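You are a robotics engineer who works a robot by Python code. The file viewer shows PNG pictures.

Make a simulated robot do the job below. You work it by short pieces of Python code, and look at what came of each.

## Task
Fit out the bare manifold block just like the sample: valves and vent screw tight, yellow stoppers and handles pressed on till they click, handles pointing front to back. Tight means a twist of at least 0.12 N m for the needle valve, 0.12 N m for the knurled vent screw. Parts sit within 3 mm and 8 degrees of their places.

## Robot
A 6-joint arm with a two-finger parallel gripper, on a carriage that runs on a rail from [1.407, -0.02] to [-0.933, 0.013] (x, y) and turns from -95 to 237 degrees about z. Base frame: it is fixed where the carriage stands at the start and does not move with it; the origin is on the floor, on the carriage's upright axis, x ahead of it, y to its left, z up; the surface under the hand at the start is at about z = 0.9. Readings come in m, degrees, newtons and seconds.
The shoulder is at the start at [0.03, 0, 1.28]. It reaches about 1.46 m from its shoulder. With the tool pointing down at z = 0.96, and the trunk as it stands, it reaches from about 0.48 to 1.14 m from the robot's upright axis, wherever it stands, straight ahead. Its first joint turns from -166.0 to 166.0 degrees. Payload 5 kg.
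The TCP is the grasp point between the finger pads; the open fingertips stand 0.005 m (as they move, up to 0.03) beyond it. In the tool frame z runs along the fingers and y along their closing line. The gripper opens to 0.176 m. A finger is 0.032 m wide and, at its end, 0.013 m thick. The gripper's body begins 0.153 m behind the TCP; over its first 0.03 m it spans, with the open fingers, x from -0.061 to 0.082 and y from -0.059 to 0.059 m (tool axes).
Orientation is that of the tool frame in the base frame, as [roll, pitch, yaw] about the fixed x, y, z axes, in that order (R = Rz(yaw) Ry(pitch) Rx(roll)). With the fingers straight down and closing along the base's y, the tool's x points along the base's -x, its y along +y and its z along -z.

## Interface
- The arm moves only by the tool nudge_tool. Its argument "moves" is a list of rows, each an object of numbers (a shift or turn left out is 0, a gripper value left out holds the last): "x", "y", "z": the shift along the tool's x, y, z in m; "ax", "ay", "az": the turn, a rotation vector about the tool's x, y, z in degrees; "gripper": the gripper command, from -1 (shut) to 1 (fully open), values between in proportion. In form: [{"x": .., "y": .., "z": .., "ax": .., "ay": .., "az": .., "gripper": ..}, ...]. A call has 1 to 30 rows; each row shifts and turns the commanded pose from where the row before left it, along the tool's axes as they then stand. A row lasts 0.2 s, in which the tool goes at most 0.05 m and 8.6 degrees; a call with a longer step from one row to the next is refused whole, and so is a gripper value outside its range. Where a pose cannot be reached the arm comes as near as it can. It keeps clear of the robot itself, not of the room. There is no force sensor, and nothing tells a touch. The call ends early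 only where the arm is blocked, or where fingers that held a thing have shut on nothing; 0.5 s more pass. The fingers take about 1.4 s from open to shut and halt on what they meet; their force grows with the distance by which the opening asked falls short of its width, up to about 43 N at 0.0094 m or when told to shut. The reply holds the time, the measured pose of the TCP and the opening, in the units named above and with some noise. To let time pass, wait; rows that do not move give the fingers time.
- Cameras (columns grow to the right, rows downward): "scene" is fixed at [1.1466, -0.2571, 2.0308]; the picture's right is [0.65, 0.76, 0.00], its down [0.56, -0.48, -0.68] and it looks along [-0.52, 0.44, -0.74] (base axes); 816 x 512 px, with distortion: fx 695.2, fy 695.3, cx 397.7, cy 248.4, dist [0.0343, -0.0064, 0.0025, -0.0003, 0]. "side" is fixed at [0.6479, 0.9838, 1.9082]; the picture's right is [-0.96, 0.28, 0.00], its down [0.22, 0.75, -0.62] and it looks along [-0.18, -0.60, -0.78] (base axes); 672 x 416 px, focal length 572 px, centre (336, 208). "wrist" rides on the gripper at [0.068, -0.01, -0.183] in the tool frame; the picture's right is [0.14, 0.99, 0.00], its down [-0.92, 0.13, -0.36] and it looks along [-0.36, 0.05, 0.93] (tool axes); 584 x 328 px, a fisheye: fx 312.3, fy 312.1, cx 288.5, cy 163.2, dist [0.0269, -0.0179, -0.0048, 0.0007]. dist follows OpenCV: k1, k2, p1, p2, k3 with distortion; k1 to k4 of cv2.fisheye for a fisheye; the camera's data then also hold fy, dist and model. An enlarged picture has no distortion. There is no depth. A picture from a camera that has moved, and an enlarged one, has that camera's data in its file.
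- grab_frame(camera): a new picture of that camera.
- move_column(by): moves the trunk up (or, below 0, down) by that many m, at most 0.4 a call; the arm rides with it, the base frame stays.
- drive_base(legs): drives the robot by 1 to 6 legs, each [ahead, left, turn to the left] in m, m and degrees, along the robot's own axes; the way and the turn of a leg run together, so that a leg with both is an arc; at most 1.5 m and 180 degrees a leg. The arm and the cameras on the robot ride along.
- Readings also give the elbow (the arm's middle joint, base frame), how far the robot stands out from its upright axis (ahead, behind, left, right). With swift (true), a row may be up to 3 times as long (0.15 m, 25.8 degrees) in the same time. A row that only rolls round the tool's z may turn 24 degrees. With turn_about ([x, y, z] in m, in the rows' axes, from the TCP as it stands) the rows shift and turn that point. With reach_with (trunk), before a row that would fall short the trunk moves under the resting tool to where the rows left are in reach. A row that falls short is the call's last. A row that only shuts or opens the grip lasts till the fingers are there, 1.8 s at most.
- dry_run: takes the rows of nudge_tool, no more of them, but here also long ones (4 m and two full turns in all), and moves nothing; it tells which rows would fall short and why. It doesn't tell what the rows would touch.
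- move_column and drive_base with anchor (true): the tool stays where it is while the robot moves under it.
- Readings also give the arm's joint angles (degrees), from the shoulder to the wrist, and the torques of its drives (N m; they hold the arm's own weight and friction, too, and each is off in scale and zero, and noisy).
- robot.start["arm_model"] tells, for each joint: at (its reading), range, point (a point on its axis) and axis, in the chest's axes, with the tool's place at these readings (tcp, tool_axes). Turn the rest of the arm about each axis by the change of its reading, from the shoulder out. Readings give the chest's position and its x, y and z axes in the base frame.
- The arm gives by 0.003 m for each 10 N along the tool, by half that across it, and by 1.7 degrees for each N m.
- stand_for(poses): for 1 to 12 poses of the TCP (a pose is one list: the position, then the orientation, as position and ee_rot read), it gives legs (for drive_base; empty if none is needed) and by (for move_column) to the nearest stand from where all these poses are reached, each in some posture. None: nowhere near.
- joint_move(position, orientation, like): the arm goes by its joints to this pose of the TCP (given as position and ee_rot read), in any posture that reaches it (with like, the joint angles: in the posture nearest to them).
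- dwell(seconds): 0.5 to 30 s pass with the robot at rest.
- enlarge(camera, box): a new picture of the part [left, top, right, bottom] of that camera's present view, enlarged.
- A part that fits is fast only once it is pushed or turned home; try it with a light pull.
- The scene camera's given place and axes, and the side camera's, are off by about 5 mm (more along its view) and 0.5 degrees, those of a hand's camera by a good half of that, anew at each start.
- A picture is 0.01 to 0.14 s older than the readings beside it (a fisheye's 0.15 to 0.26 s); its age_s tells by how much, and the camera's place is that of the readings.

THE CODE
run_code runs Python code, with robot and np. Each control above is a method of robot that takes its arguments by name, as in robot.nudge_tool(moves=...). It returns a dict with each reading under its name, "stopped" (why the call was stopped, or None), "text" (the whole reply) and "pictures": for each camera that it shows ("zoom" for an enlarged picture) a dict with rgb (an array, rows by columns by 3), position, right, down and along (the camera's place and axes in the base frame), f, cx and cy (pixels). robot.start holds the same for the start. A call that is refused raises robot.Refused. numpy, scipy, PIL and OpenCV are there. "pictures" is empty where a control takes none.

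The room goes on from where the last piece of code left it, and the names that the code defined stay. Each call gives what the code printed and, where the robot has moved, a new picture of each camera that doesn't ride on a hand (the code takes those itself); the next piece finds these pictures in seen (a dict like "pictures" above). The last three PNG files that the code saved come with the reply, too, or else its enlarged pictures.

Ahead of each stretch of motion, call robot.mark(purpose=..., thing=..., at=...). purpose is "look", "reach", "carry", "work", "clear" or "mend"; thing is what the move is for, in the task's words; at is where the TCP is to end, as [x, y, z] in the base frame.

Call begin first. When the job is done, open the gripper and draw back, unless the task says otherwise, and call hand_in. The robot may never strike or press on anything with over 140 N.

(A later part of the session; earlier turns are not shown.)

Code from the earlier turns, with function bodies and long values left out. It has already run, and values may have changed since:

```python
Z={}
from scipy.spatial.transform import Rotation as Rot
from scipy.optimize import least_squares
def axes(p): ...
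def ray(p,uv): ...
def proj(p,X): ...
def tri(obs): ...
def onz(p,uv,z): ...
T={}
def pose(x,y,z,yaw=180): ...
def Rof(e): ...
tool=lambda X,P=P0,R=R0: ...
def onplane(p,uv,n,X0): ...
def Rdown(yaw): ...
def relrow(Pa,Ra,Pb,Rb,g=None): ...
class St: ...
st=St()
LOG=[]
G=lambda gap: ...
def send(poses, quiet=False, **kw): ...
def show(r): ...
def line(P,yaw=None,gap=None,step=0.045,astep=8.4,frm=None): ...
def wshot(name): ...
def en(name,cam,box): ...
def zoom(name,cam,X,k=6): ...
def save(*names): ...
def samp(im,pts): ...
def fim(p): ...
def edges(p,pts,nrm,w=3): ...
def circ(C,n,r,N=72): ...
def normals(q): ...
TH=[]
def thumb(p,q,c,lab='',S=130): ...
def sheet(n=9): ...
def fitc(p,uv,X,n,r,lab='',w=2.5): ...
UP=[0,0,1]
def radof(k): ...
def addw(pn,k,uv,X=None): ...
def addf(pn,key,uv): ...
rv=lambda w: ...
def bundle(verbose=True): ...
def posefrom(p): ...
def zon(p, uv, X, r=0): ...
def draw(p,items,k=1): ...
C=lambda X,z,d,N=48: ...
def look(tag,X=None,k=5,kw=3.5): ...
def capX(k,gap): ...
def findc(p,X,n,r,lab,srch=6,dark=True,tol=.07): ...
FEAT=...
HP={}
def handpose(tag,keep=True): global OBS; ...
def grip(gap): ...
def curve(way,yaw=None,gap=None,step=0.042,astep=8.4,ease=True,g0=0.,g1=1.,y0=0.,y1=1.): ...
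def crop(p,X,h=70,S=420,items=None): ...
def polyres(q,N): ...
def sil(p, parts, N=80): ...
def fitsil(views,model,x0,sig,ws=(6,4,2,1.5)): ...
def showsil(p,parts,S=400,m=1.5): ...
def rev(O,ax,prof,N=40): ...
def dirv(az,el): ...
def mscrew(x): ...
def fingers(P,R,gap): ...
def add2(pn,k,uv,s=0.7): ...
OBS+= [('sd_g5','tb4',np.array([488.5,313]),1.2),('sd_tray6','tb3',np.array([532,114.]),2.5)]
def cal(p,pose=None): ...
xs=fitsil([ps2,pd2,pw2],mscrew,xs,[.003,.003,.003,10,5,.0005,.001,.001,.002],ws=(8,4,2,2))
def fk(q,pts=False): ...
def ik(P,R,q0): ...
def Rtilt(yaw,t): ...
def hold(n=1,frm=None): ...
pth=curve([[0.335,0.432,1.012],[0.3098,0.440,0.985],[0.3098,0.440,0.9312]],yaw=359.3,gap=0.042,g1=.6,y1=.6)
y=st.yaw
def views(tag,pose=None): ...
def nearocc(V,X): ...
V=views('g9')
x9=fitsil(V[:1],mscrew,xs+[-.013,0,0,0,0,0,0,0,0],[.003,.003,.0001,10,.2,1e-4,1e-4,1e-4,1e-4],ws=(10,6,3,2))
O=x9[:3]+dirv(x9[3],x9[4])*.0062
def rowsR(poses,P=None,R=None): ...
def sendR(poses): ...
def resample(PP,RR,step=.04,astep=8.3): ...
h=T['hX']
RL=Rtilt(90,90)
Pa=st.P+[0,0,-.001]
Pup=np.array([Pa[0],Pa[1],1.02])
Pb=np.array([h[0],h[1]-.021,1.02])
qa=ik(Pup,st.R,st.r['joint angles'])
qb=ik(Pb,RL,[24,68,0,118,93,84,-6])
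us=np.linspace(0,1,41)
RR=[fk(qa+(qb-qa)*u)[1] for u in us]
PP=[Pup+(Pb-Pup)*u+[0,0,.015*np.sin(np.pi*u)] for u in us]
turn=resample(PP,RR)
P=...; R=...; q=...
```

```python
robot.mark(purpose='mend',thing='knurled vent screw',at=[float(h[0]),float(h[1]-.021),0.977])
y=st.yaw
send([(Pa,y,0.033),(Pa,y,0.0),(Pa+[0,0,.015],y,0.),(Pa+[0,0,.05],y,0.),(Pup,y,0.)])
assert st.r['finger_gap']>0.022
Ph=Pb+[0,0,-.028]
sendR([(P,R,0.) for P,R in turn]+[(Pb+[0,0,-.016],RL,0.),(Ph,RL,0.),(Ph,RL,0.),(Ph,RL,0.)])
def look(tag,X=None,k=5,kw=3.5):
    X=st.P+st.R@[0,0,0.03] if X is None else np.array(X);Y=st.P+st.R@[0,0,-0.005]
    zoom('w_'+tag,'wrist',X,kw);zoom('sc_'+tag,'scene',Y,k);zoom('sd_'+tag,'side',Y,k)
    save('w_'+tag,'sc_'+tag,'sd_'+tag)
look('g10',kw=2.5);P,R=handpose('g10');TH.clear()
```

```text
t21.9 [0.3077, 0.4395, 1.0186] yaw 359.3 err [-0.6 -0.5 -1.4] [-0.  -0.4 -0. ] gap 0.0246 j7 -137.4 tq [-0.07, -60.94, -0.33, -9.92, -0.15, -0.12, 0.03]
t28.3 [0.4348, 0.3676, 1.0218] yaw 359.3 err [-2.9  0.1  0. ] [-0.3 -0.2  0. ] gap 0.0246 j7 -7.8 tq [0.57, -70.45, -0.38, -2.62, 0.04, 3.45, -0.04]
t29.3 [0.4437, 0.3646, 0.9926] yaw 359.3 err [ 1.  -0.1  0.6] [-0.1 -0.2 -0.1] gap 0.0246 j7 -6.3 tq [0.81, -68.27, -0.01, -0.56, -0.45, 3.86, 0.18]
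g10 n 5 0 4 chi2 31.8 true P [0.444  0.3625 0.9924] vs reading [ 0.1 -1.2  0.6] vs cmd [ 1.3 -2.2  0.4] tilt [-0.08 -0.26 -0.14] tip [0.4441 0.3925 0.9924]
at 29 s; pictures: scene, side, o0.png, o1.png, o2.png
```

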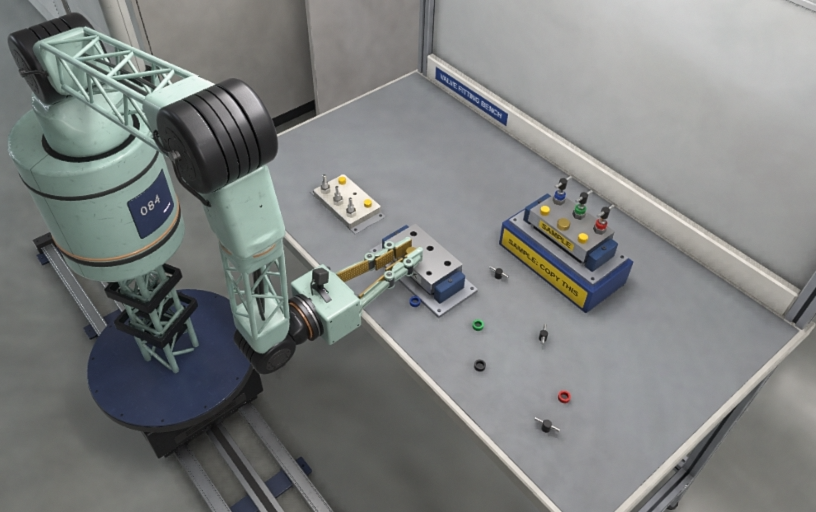

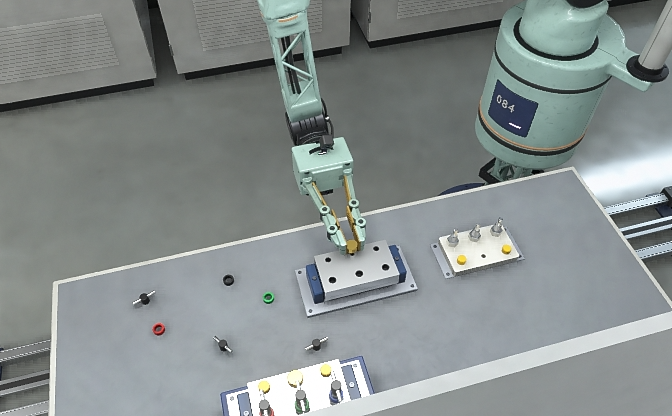

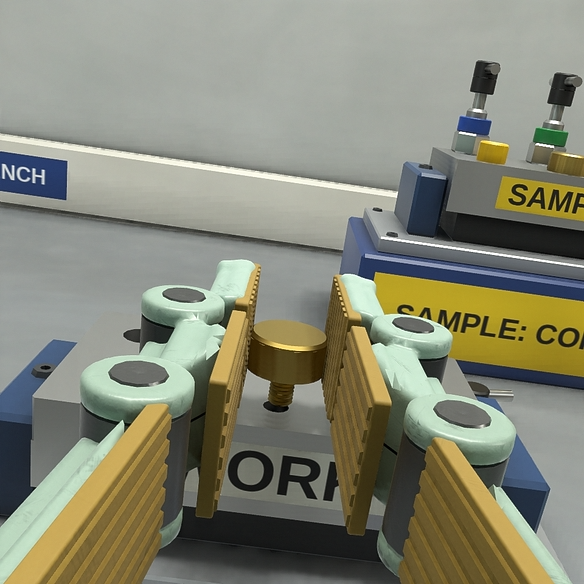

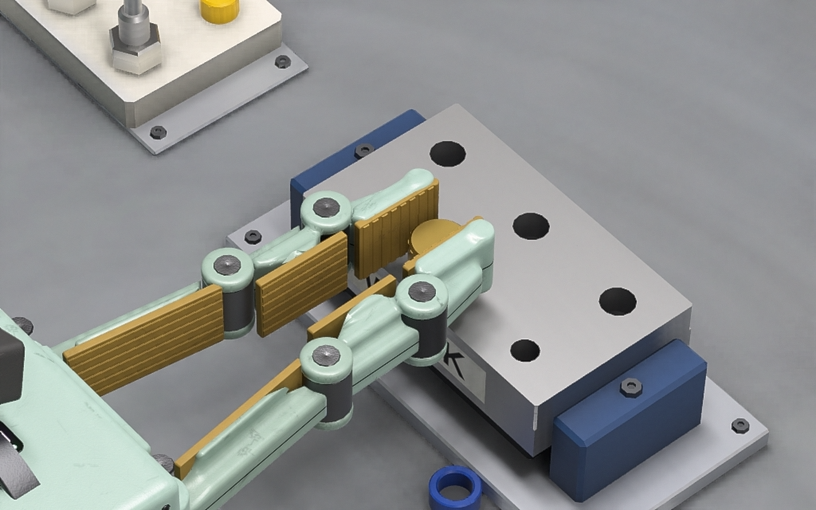

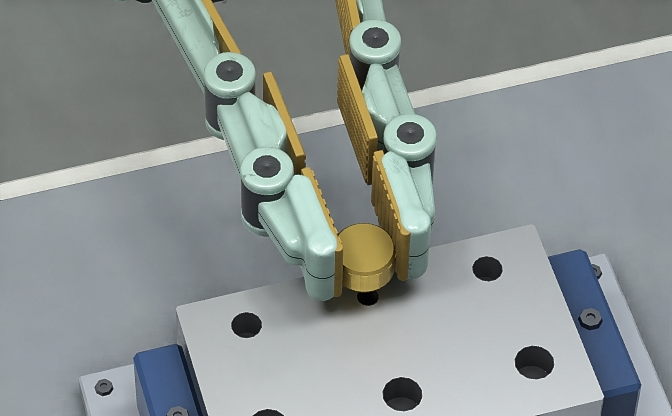

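```python
EXTRA={}
def handpose(tag,keep=True,feats=None):
    w=Z['w_'+tag];Pm,Rm=posefrom(w);gap=w['gap'];ob=[]
    for pn in('sc_'+tag,'sd_'+tag):
        p=cal(pn)
        for k in [(l,a,b) for l in(1,2) for a in(-1,1) for b in(-1,1)]:
            X=Pm+Rm@capX(k,gap);v=p['position']-X;v/=np.linalg.norm(v)
            if v@Rm[:,0]*k[1]<0.2: continue
            c=findc(p,X,Rm[:,0],.00543,pn,srch=9)
            if c is not None: ob.append((pn,k,c,.4))
    p=cal('w_'+tag,(Pm,Rm))
    for k,(r,dk) in (FEAT if feats is None else feats).items():
        c=findc(p,T[k],UP,r,k,srch=8,dark=dk,tol=.04 if dk else .08)
        if c is not None: ob.append(('w_'+tag,k,c,.4 if dk else .7))
    ob+=EXTRA.get(tag,[])
    def res(x,det=False):
        P=Pm+x[:3]/1000;R=rv(x[3:6]/1000)@Rm;out=list(x/np.array([.55,.55,.55,1.3,1.3,1.3,.6]));D=[]
        for pn,k,uv,sg in ob:
            e=proj(cal(pn,(P,R)),P+R@capX(k,gap+x[6]/1000) if isinstance(k,tuple) else T[k])-uv;sg=np.hypot(sg,.25);out+=list(e/sg/(1+e@e/(2*sg)**2)**.3);D.append((pn,k,e))
        return D if det else out
    s=least_squares(res,np.zeros(7));P=Pm+s.x[:3]/1000;R=rv(s.x[3:6]/1000)@Rm;HP[tag]=(P,R)
    print(tag,'n',len(ob),[o[0][:2] for o in ob].count('sc'),[o[0][:2] for o in ob].count('sd'),'chi2 %.1f'%(2*s.cost),'true P',P,'vs reading',np.round(s.x[:3],1),'vs cmd',np.round((P-st.P)*1000,1),'tilt',np.round(Rot.from_matrix(R@st.R.T).as_rotvec(degrees=True),2),[(a,b,np.round(e,1)) for a,b,e in res(s.x,True) if np.abs(e).max()>1.2])
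    if keep:
        global OBS;OBS=[o for o in OBS if o[0] not in('w_'+tag,'sc_'+tag,'sd_'+tag)]+ob
    return P,R
TH.clear();P,R=handpose('g10',feats={});sh=sheet()
X=P+R@[-.012,0,.021]
zoom('w_z','wrist',X,9);zoom('sc_z','scene',X,10);zoom('sd_z','side',X,10)
V=[cal(n,(P,R)) for n in('w_z','sc_z','sd_z')];F=fingers(P,R,.0246);V[1]['occ']=F[3:];V[2]['occ']=F[3:]
def mscrewU(x,top=False):
    O=x[:3];ax=rv(np.radians([x[3],x[4],0]))@[0,0,-1.];r,hh,rs,L=.01278,.01236,.00392,.0118
    if top: return O+ax*(hh+L)
    return [rev(O,ax,[(0,r-.001),(.001,r),(hh-.001,r),(hh,r-.001)]),rev(O,ax,[(hh,rs),(hh+L-.001,rs),(hh+L,rs-.001)])]
x=fitsil(V,mscrewU,list(P+R@[-.0014,0,.021])+[0,0],[.002,.002,.002,2,2],ws=(10,6,3,2))
print(x,'tip-hole',(mscrewU(x,True)-h)*1000,'top in tool',(x[:3]-P)@R)
save(np.hstack([showsil(p,mscrewU(x)) for p in V]),np.hstack([crop(p,h,p['f']*.015/np.linalg.norm(p['position']-h),400,[C(h,h[2],.0083,24)]) for p in V]),sh)
```

```text
g10 n 8 4 4 chi2 67.2 true P [0.4434 0.3602 0.9895] vs reading [-0.5 -3.4 -2.3] vs cmd [ 0.7 -4.5 -2.5] tilt [-0.03 -0.26 -0.15] []
[ 0.4434  0.381   0.9872  0.4086 -0.4022] tip-hole [ 0.8509 -4.5017  3.7084] top in tool [-0.0023 -0.0001  0.0208]
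at 29 s; pictures: o0.png, o1.png, o2.png
```

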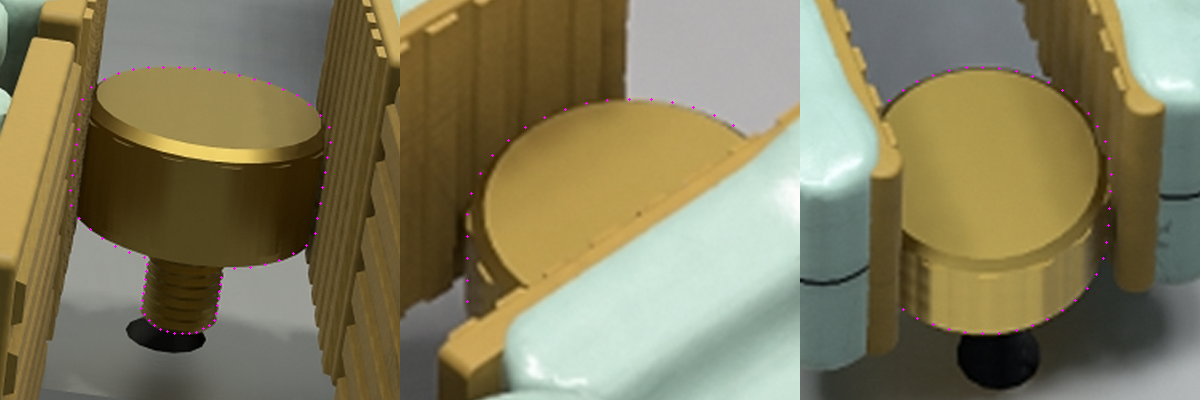

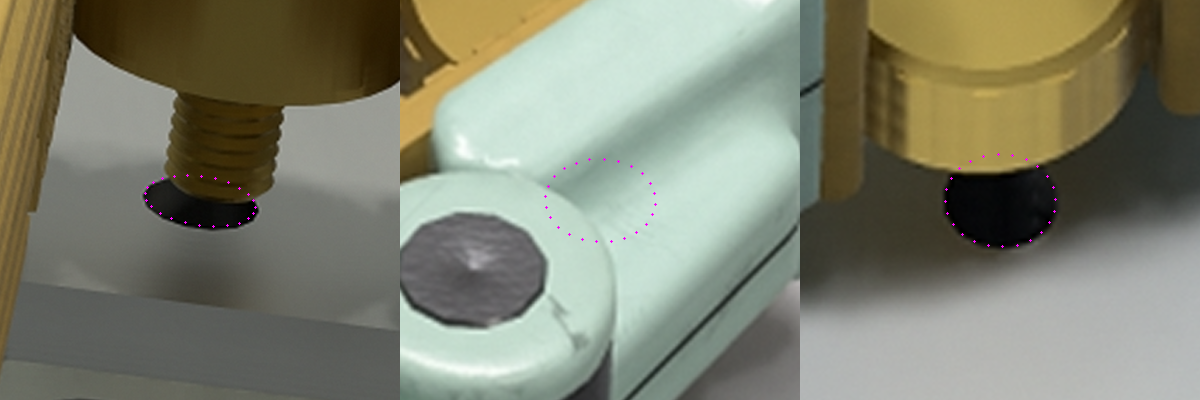

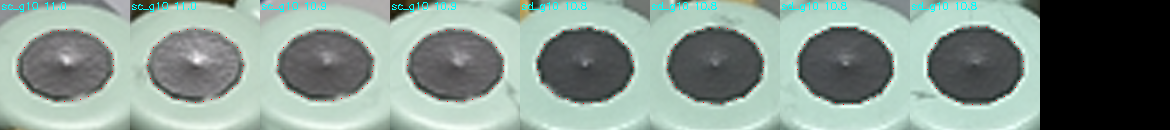

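```python
OBS=[o for o in OBS if not o[0].endswith('g10')]
def meas_screw(tag,x0,dP):
    look(tag,kw=2.5);w=Z['w_'+tag];w['P']=w['P']+[0,-.003,-.003];w['position']=w['position']+[0,-.003,-.003]
    P,R=handpose(tag,keep=False,feats={});TH.clear();X=P+R@[-.012,0,.021]
    zoom('w_z','wrist',X,9);zoom('sc_z','scene',X,10);zoom('sd_z','side',X,10)
    V=[cal(n,(P,R)) for n in('w_z','sc_z','sd_z')];F=fingers(P,R,w['gap']);V[1]['occ']=F[3:];V[2]['occ']=F[3:]
    x=fitsil(V,mscrewU,list(P+R@[-.0023,0,.0208]+dP)+[0,0],[.002,.002,.002,2,2],ws=(8,5,3,2))
    print(x,'tip-hole',(mscrewU(x,True)-h)*1000,'top in tool',(x[:3]-P)@R)
    save(np.hstack([showsil(p,mscrewU(x)) for p in V]),np.hstack([crop(p,h,p['f']*.015/np.linalg.norm(p['position']-h),400,[C(h,h[2],.0083,24)]) for p in V]),'sc_'+tag);return x
Pn=st.P+[-.0012,.0046,-.0015]
sendR([(Pn,RL,0.)]*3)
x=meas_screw('g11',x,0)
```

```text
t30.1 [0.4429, 0.3695, 0.9921] yaw 359.3 err [1.4 0.2 1.6] [-0.1 -0.1 -0.1] gap 0.0246 j7 -6.4 tq [-0.56, -70.85, 0.34, -1.52, -0.64, 3.63, 0.19]
g11 n 8 4 4 chi2 14.1 true P [0.4424 0.365  0.9882] vs reading [-0.9 -0.9 -0.1] vs cmd [ 0.9 -4.3 -2.3] tilt [-0.14 -0.15 -0.15] []
[ 0.4424  0.3858  0.986   0.0257 -0.1937] tip-hole [-0.2252  0.1189  2.4566] top in tool [-0.0022 -0.0001  0.0208]
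at 30 s; pictures: scene, side, o0.png, o1.png, o2.png
```

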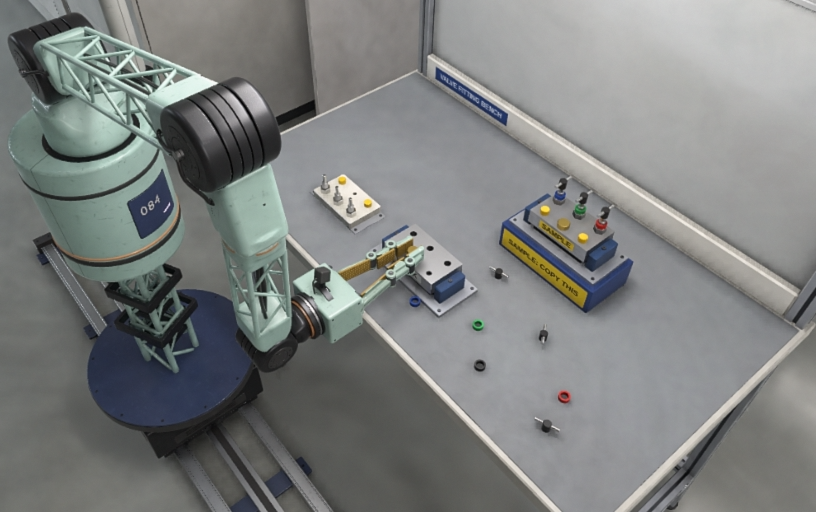

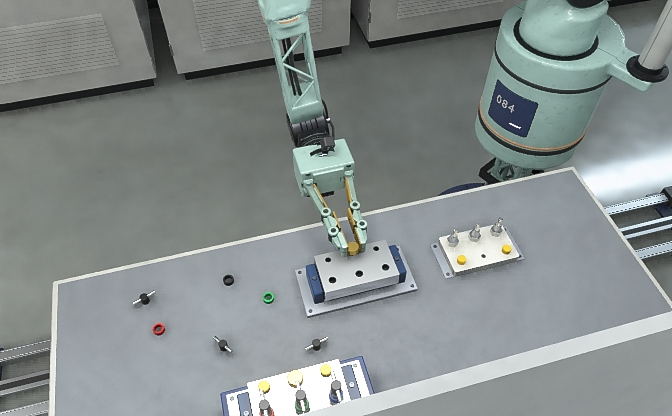

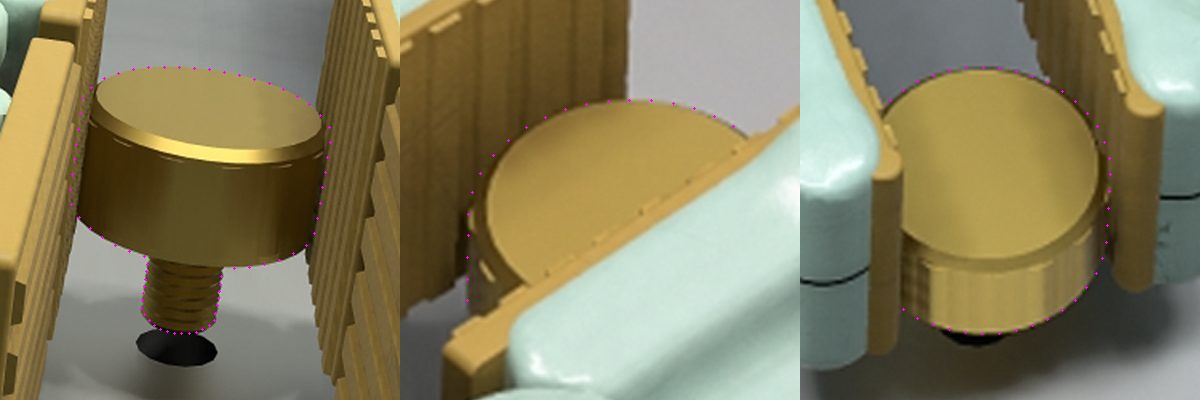

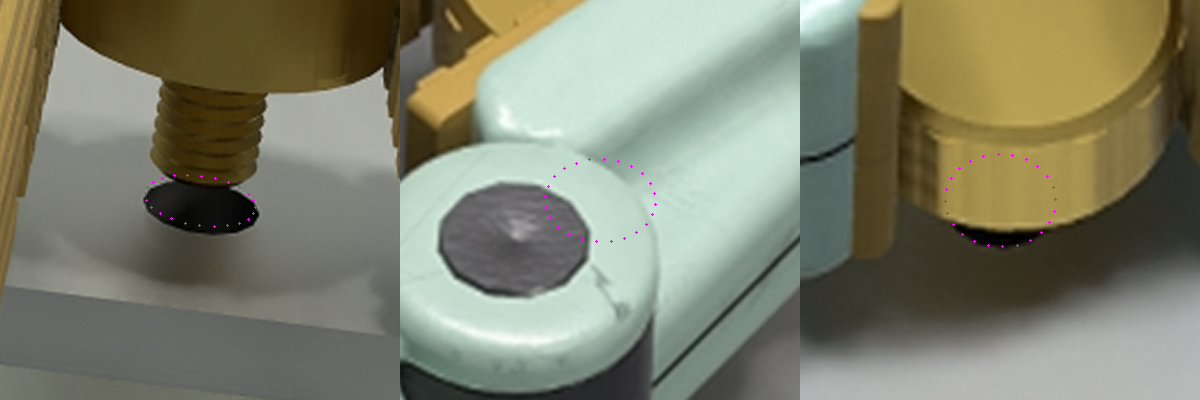

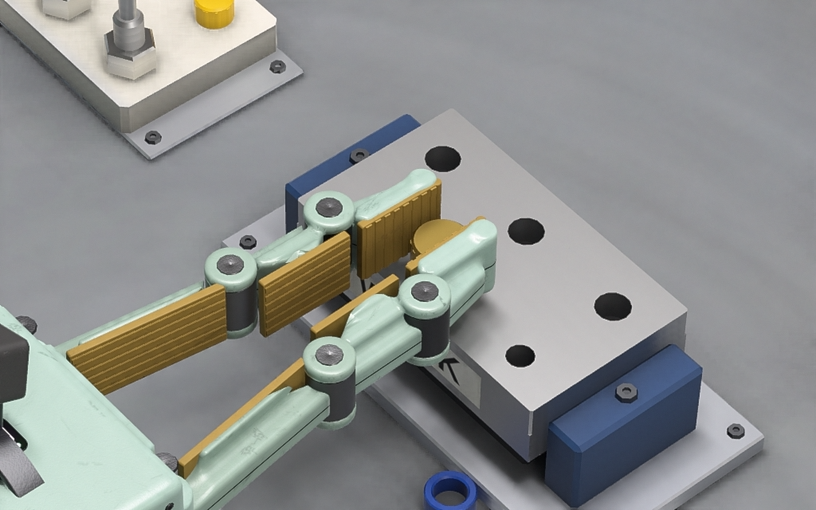

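```python
Pn=st.P.copy()
sendR([(Pn+[0,0,-d],RL,0.) for d in(.003,.006,.009,.009,.009)])
x=meas_screw('g12',x,0)
```

```text
t31.1 [0.4416, 0.3682, 0.982] yaw 359.3 err [ 0.1 -1.1  0.5] [-0.1 -0.2 -0.2] gap 0.0246 j7 -6.8 tq [-0.5, -70.16, 1.02, -1.01, -0.78, 3.38, 0.09]
g12 n 8 4 4 chi2 7.6 true P [0.4422 0.3649 0.979 ] vs reading [ 0.  -0.3 -0. ] vs cmd [ 0.7 -4.4 -2.5] tilt [-0.16 -0.24 -0.16] []
[ 0.4424  0.3858  0.9767 -0.2153  0.0216] tip-hole [-0.2849 -0.0069 -6.7935] top in tool [-0.0022  0.0001  0.0209]
at 31 s; pictures: scene, side, o0.png, o1.png, o2.png
```

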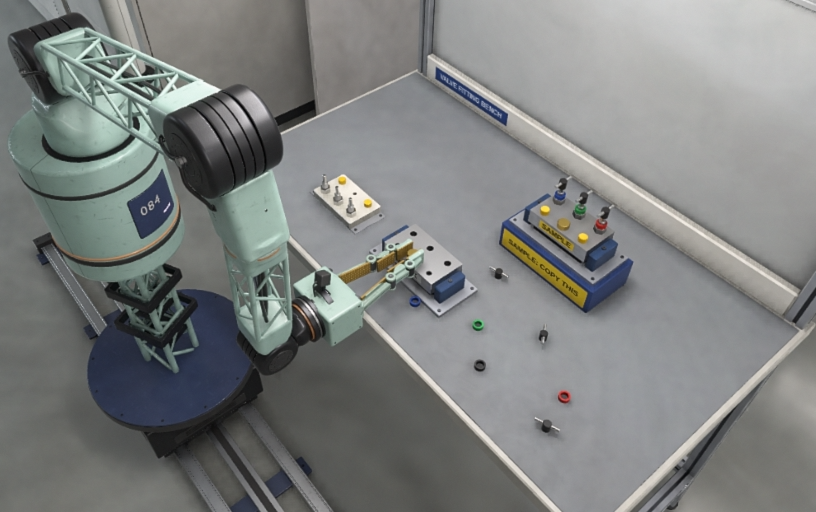

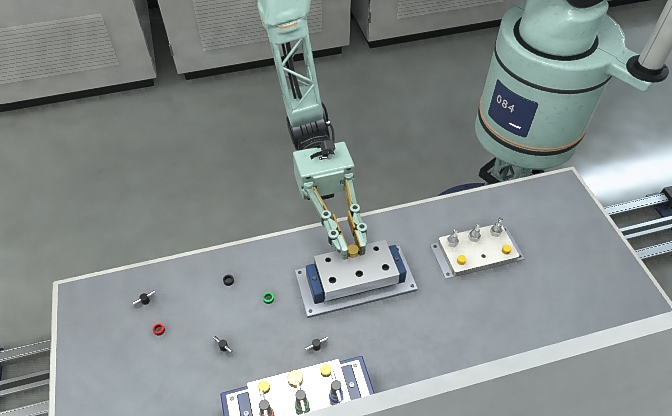

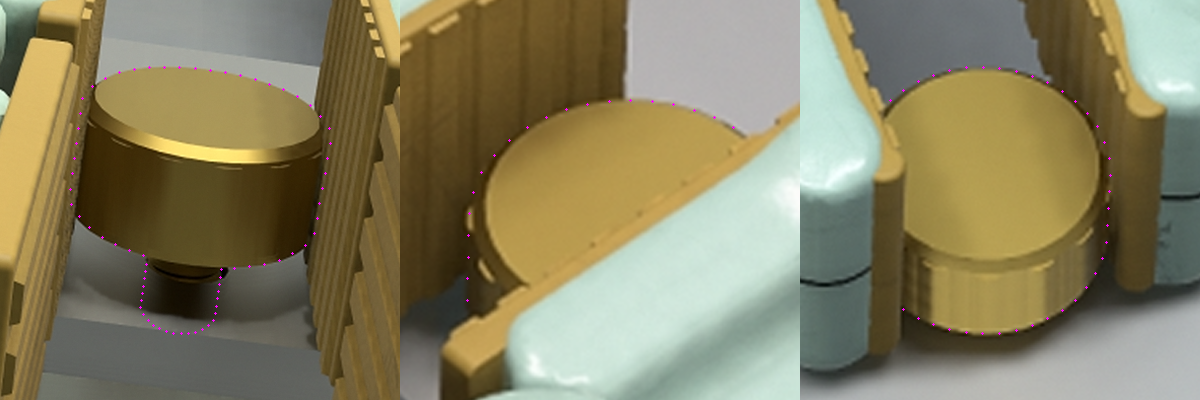

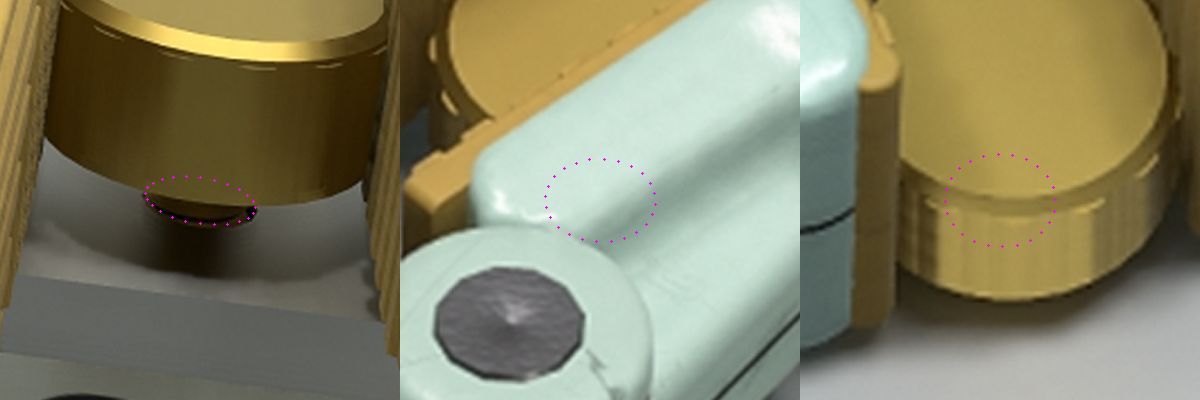

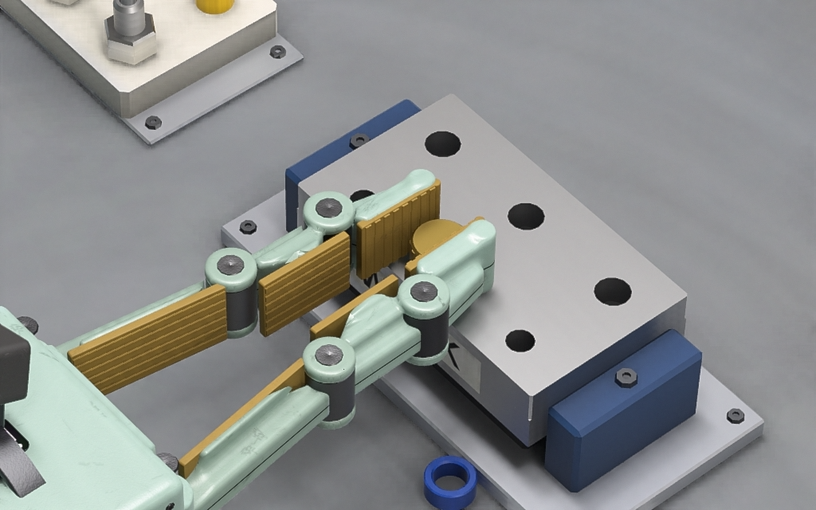

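```python
robot.mark(purpose='mend',thing='knurled vent screw',at=[float(h[0]),float(h[1]),0.995])
Pn=st.P+[0,0,-.0015];Pu=Pn+[0,0.003,.045];Pv=np.array([h[0],h[1],1.025]);RV=Rdown(378)
qa=ik(Pu,RL,st.r['joint angles']);qb=ik(Pv,RV,[-5,41,0,110,0,29,-167])
RR=[fk(qa+(qb-qa)*u)[1] for u in us];RR[0]=RL;RR[-1]=RV
PP=[Pu+(Pv-Pu)*u+[0,0,.015*np.sin(np.pi*u)] for u in us];turn=resample(PP,RR,astep=8.5);print(len(turn))
print(robot.dry_run(moves=rowsR([(Pu,RL,0)]+[(P,R,0) for P,R in turn[1::2]]+[(Pv,RV,0)]))['text'])
sendR([(Pn,RL,0.),(Pn,RL,0.),(Pn,RL,0.038),(Pn+[0,0,.02],RL,0.038),(Pu,RL,0.038)]+[(P,R,0.038) for P,R in turn]+[(Pv+[0,0,-.012],RV,.038)]*3)
st.yaw=378.
del FEAT['hX']
look('g13',kw=2.2);P,R=handpose('g13');TH.clear()
V=views('g13')
x=fitsil(V,lambda x:mscrewU(x)[:1],[h[0],h[1],.974,0,0],[.001,.001,.003,2,2],ws=(6,4,3,2));print(x,x[:3]-h)
save('w_g13','sc_g13',np.hstack([showsil(dict(p,occ=[]),mscrewU(x)[:1]) for p in V]))
```

```text
32
every row is in reach
t38.0 [0.4424, 0.3822, 1.0349] yaw 359.3 err [-0.  -0.8  0.9] [-0.2 -0.1  0.1] gap 0.0377 j7 -128.1 tq [-0.91, -70.89, -0.28, -14.16, 0.39, 1.28, 0.25]
t40.1 [0.444, 0.3848, 1.0129] yaw 359.3 err [ 1.3 -0.9 -0.1] [-0.3 -0.2 -0.2] gap 0.0377 j7 -166.2 tq [0.65, -64.06, 0.03, -12.18, -0.16, 0.46, 0.07]
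g13 n 12 4 4 chi2 8.6 true P [0.443  0.3841 1.0134] vs reading [-0.7 -0.2  0.5] vs cmd [ 0.4 -1.6  0.4] tilt [-0.29 -0.22 -0.19] []
[ 0.4426  0.3858  0.9747 -1.3717  1.7255] [-0.0001  0.0001  0.0153]
at 40 s; pictures: scene, side, o0.png, o1.png, o2.png
```

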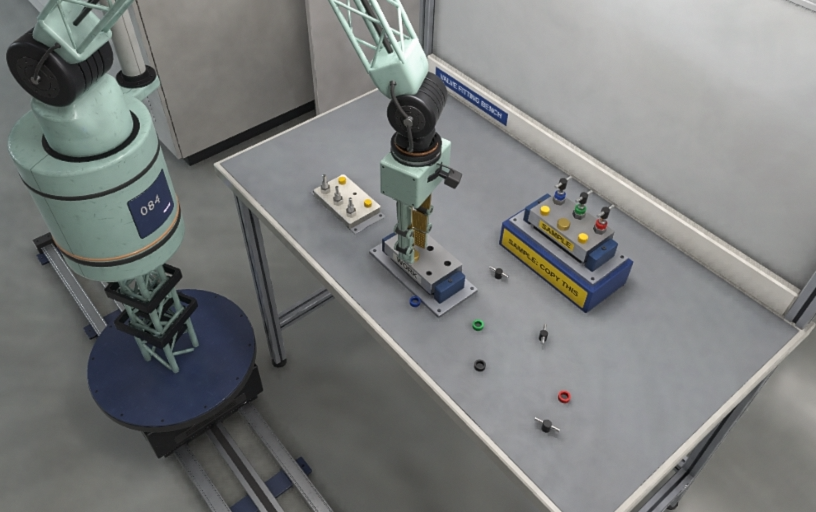

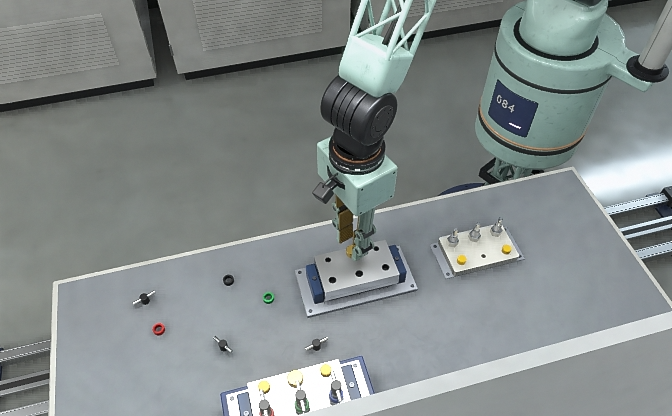

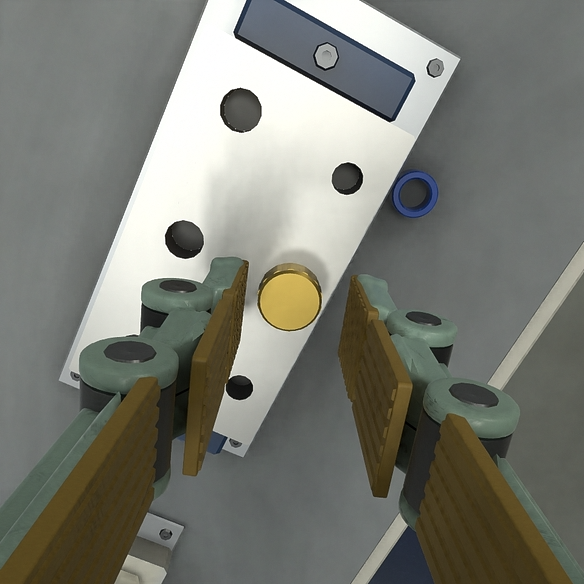

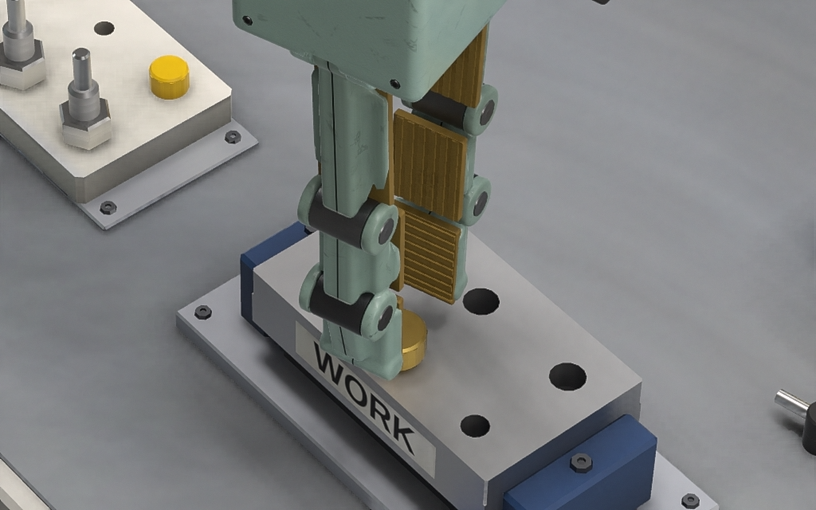

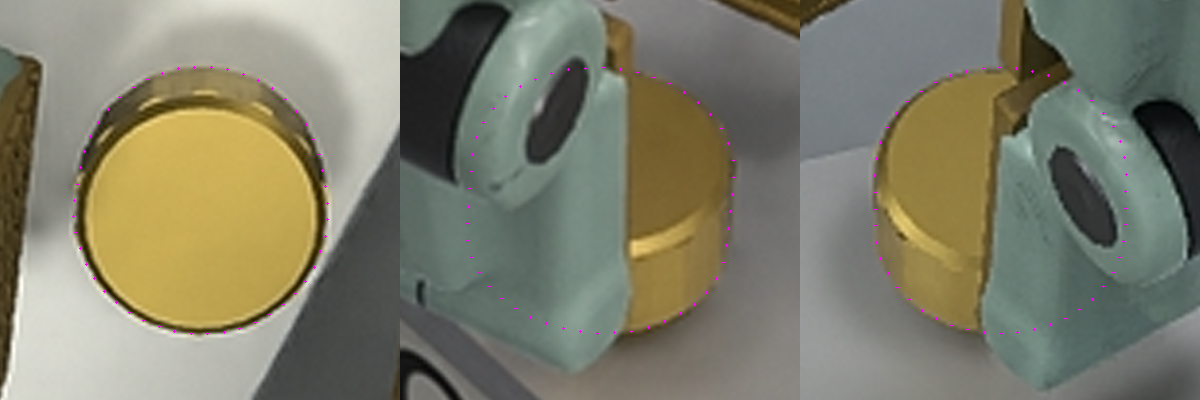

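```python
st.R=rv(np.radians([-0.2,-0.15,-0.1]))@st.R;st.P=st.P+[0.0001,-0.0009,0]
def roll(dyaw,frm=None,step=23.5):
    P,y,g=frm if frm is not None else (st.P,st.yaw,st.gap);n=int(np.ceil(abs(dyaw)/step))
    return [(np.array(P),y+dyaw*k/n,g) for k in range(1,n+1)]
robot.mark(purpose='work',thing='knurled vent screw',at=[float(h[0]),float(h[1]),0.992])
Pg=np.array([h[0]-.0002,h[1]+.0005,0.9938])
pth=[(Pg+[0,0,.006],378,.038),(Pg,378,.038),(Pg,378,.038),(Pg,378,.0205),(Pg+[0,0,-.002],378,.0205)]
send(pth+hold(1,pth[-1]))
look('g14',kw=2.2);handpose('g14');zoom('wz14','wrist',st.P+[0,0,-.02],8)
pth=roll(-165);send(pth+hold(1,pth[-1]))
look('g15',kw=2.2);handpose('g15');TH.clear();zoom('wz15','wrist',st.P+[0,0,-.02],8)
save(np.hstack([Z['wz14']['rgb'],Z['wz15']['rgb']]),'sc_g15','sd_g15')
```

```text
t41.9 [0.4421, 0.3862, 0.9945] yaw 378.0 err [-0.4 -0.   2.7] [-0.   0.1  0.1] gap 0.0251 j7 -167.1 tq [-0.53, -61.13, -1.2, -10.66, 0.07, 0.15, 0.13]
g14 n 11 4 4 chi2 5.7 true P [0.4421 0.3855 0.9941] vs reading [-0.6 -0.2 -0.1] vs cmd [-0.4 -0.7  2.3] tilt [-0.07  0.07  0.13] []
t44.1 [0.4426, 0.3867, 0.9934] yaw 213.0 err [0.1 0.5 1.6] [-0.  -0.4  0.1] gap 0.0251 j7 -1.6 tq [-3.29, -61.03, 0.73, -12.06, 0.15, 0.7, 0.03]
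g15 n 6 0 4 chi2 57.3 true P [0.4432 0.386  0.9931] vs reading [ 0.2 -0.8 -0.1] vs cmd [ 0.7 -0.3  1.3] tilt [ 0.06 -0.33  0.07] [('w_g15', 'hV3', array([11.1,  0.7])), ('w_g15', 'hS1', array([-5.7, -6. ]))]
at 44 s; pictures: scene, side, o0.png, o1.png, o2.png
```

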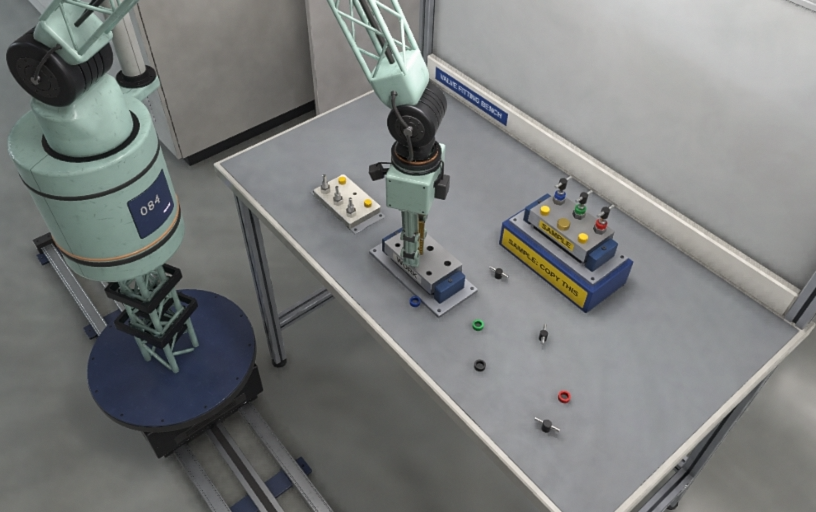

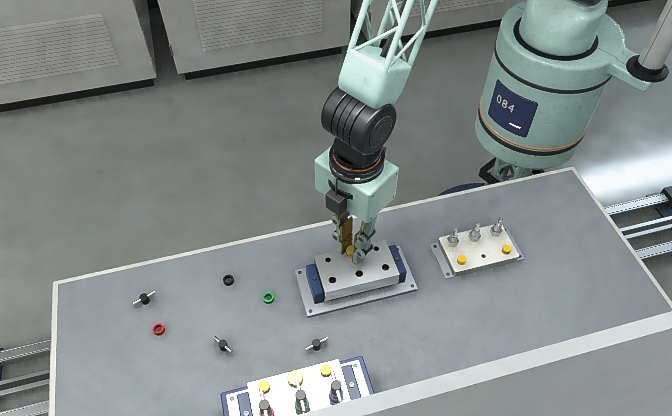

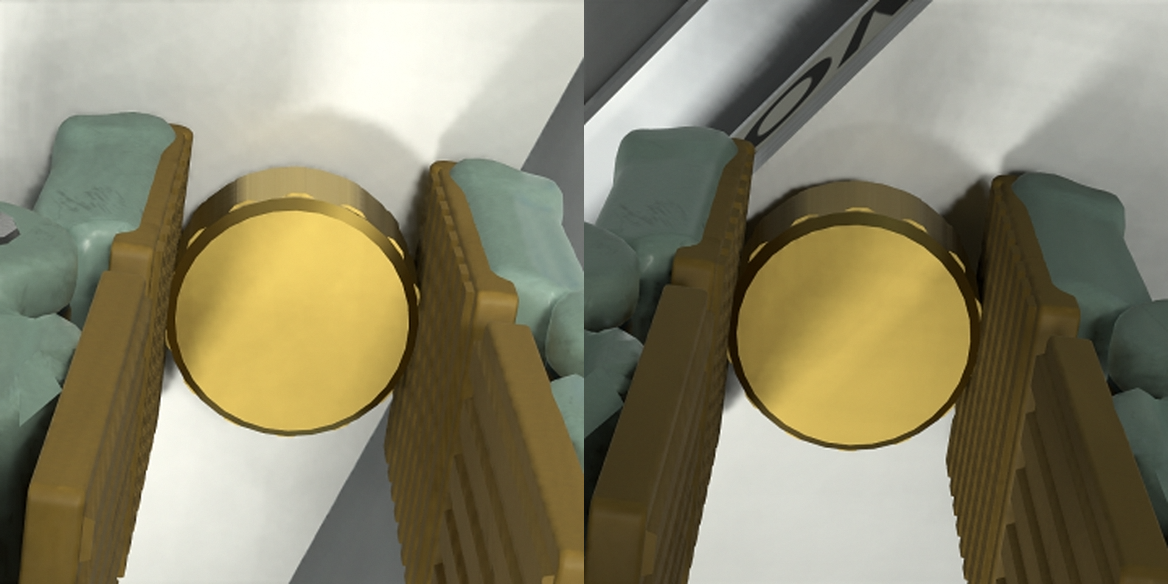

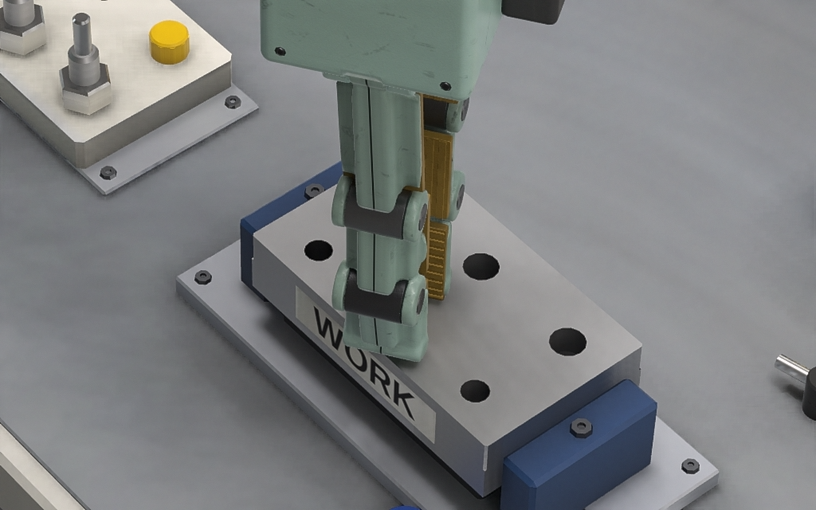

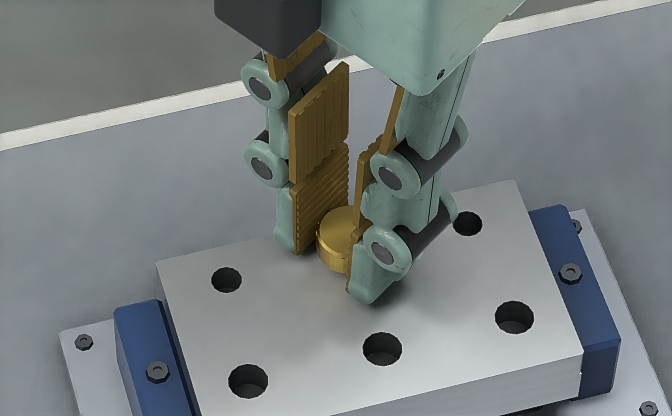

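```python
OBS=[o for o in OBS if o[0]!='w_g15']
def inhand(n,box=(250,118,326,194)): return en(n,'wrist',box)['rgb']
a=inhand('ih15')
pth=line(st.P+[-.0002,-.0002,-.001],st.yaw-8);pth+=roll(-158,pth[-1]);send(pth+hold(2,pth[-1]))
look('g16',kw=2.2);handpose('g16');TH.clear();b=inhand('ih16')
save(np.hstack([a,b]),'sc_g16','sd_g16')
```

```text
t46.7 [0.4416, 0.3869, 0.9923] yaw 47.0 err [-0.7  0.9  1.5] [-0.2 -0.1 -0.4] gap 0.0251 j7 164.5 tq [-1.48, -62.49, -0.65, -13.33, -0.54, -0.61, -0.11]
g16 n 8 0 4 chi2 11.4 true P [0.4424 0.3855 0.9927] vs reading [-0.5 -0.6  0.1] vs cmd [ 0.1 -0.5  1.9] tilt [-0.19 -0.   -0.26] []
at 47 s; pictures: scene, side, o0.png, o1.png, o2.png
```

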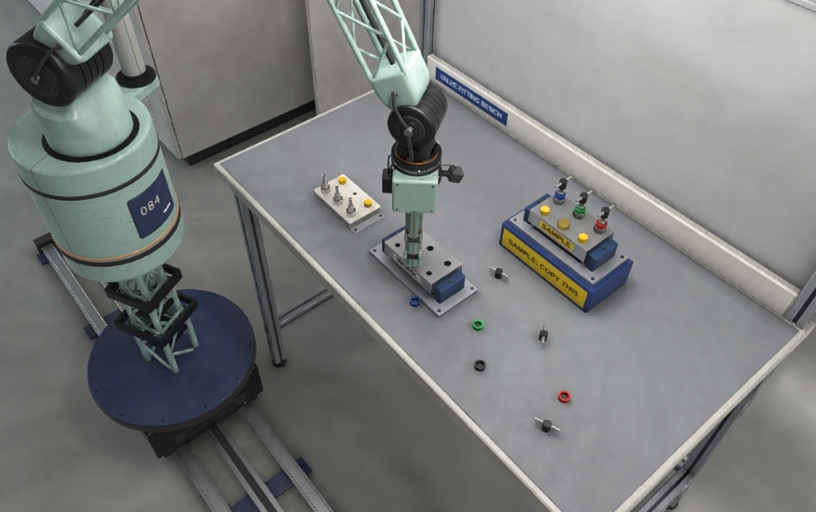

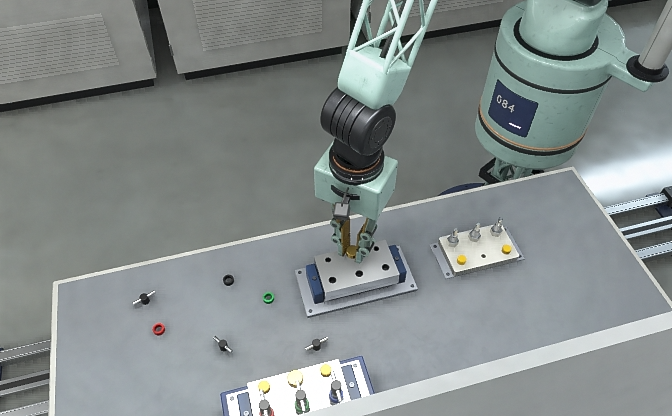

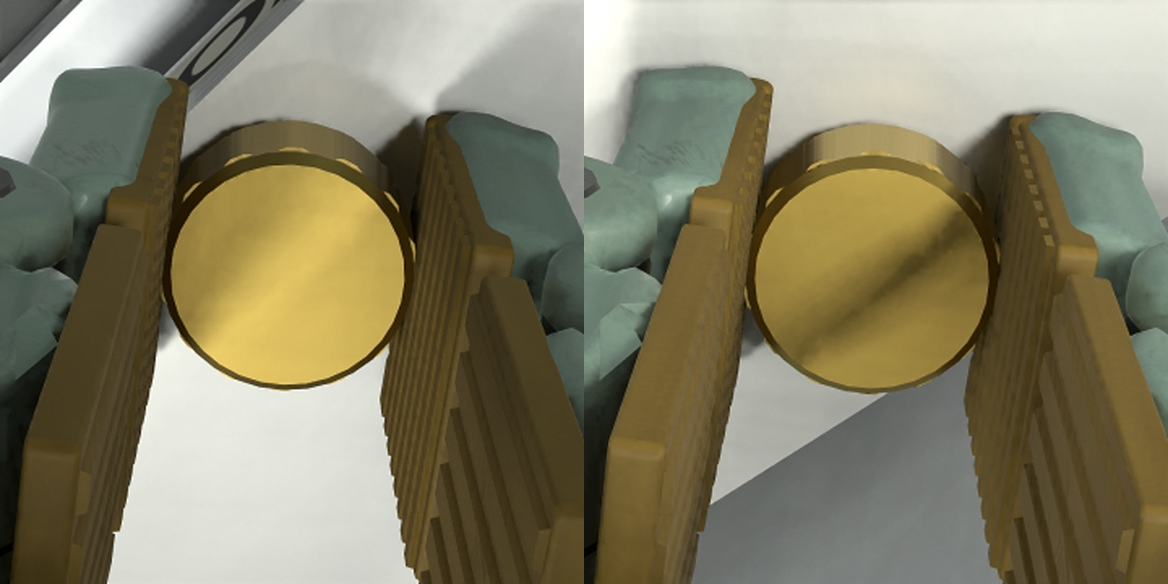

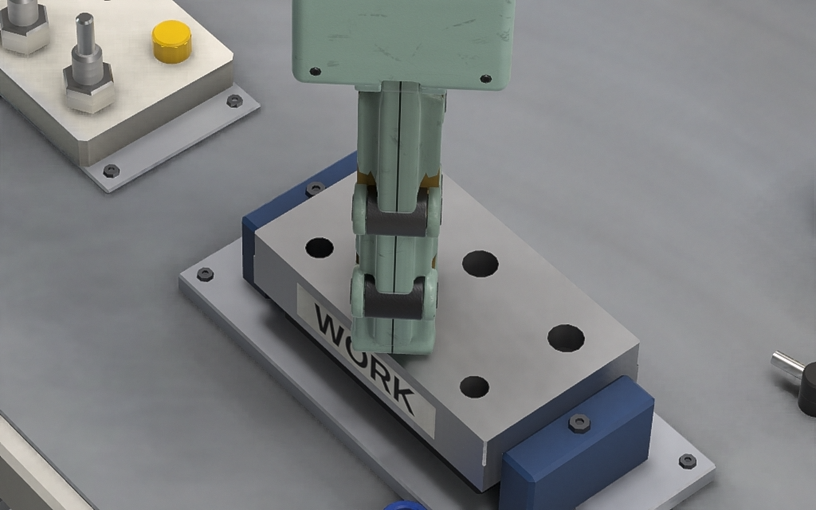

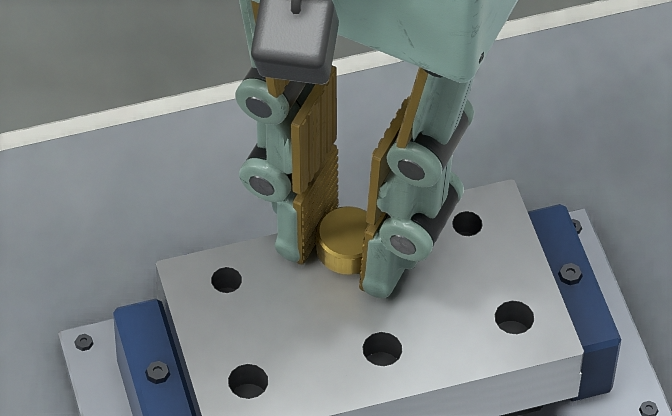

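```python
ims=[]
for tag in('g13','g14','g15','g16'):
    V=views(tag);V=nearocc(V,h+[0,0,.012])
    x=fitsil(V[2:],lambda x:mscrewU(x)[:1],[h[0],h[1],.974,0,0],[.00002,.00002,.003,.02,.02],ws=(4,3,2,1.5));print(tag,(x[:3]-h)*1000)
    ims.append(crop(V[2],h+[0,0,.01],50,300,[C(h,h[2]+.012,.0236,30)]))
p=cal('sd_sample');s=T['sX']
x=fitsil([cal('sc_sample6'),p],lambda x:mscrewU(x)[:1],[s[0],s[1],s[2],0,0],[.001,.001,.003,.02,.02],ws=(4,3,2,1.5));print('sample vent',x)
print('sample corners',tri([(cal('sc_sample6'),(111,238)),(p,(503,184.5))]),tri([(cal('sc_sample6'),(448,485)),(p,(130.5,282))]))
save(np.hstack(ims))
```

```text
g13 [-0.0031  0.001  15.5366]
g14 [-0.0017  0.0005 15.6505]
g15 [-0.0017  0.0005 14.99  ]
g16 [-0.0017  0.0005 14.3712]
sample vent [0.6165 0.6332 1.041  0.0003 0.    ]
sample corners (array([0.5413, 0.6188, 1.029 ]), [0.28, 0.28]) (array([0.6912, 0.6164, 1.0302]), [0.28, 0.28])
at 47 s; pictures: o0.png
```

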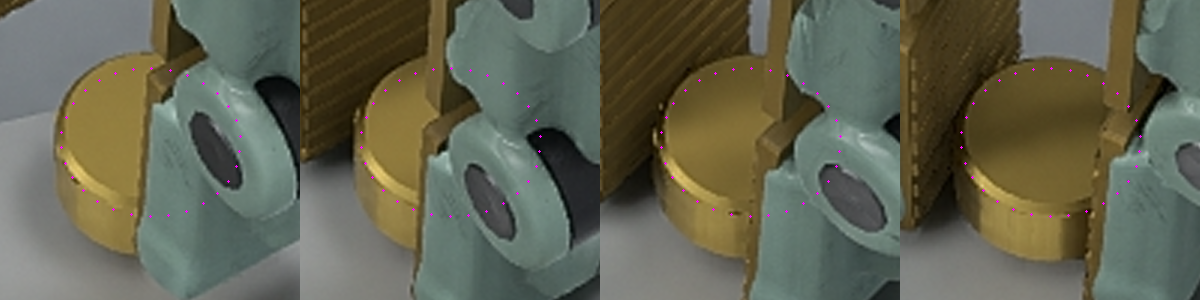

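```python
def ventz(tag):
    look(tag,kw=2.2);handpose(tag);TH.clear();V=nearocc(views(tag),h+[0,0,.012])
    x=fitsil(V[2:],lambda x:mscrewU(x)[:1],[h[0],h[1],.9725,0,0],[.00002,.00002,.003,.02,.02],ws=(4,3,2,1.5));print(tag,'top above block',round((x[2]-h[2])*1000,2))
def restroke(xy,z,yaw0,gopen,gshut,press):
    Pg=np.array([xy[0],xy[1],z]);pth=[(Pg,st.yaw,st.gap),(Pg,st.yaw,gopen)];pth+=roll(yaw0-st.yaw,pth[-1]);pth+=[(Pg,yaw0,gopen),(Pg,yaw0,gshut),(Pg+[0,0,-press],yaw0,gshut)];return pth
send(restroke(st.P,0.9930,378,.034,.0205,.0017));a=inhand('ih17')
pth=roll(-331);send(pth+hold(2,pth[-1]))
ventz('g18');b=inhand('ih18');save(np.hstack([a,b]),'sd_g18')
```

```text
t52.7 [0.4424, 0.3864, 0.9944] yaw 378.0 err [0.1 0.4 3.1] [ 0.2 -0.3  0. ] gap 0.025 j7 -167.2 tq [-0.6, -60.24, 0.31, -10.84, -0.07, -0.07, 0.2]
t57.0 [0.4418, 0.3859, 0.993] yaw 47.0 err [-0.5 -0.1  1.7] [ 0.2 -0.4 -0.3] gap 0.025 j7 164.4 tq [-0.79, -62.99, -1.53, -11.8, -0.12, 0.53, -0.05]
g18 n 8 0 4 chi2 16.0 true P [0.4425 0.3857 0.9926] vs reading [ 0.4  0.1 -0.1] vs cmd [ 0.2 -0.3  1.3] tilt [ 0.14 -0.29 -0.25] []
g18 top above block 13.14
at 57 s; pictures: scene, side, o2.png, o0.png, o1.png
```

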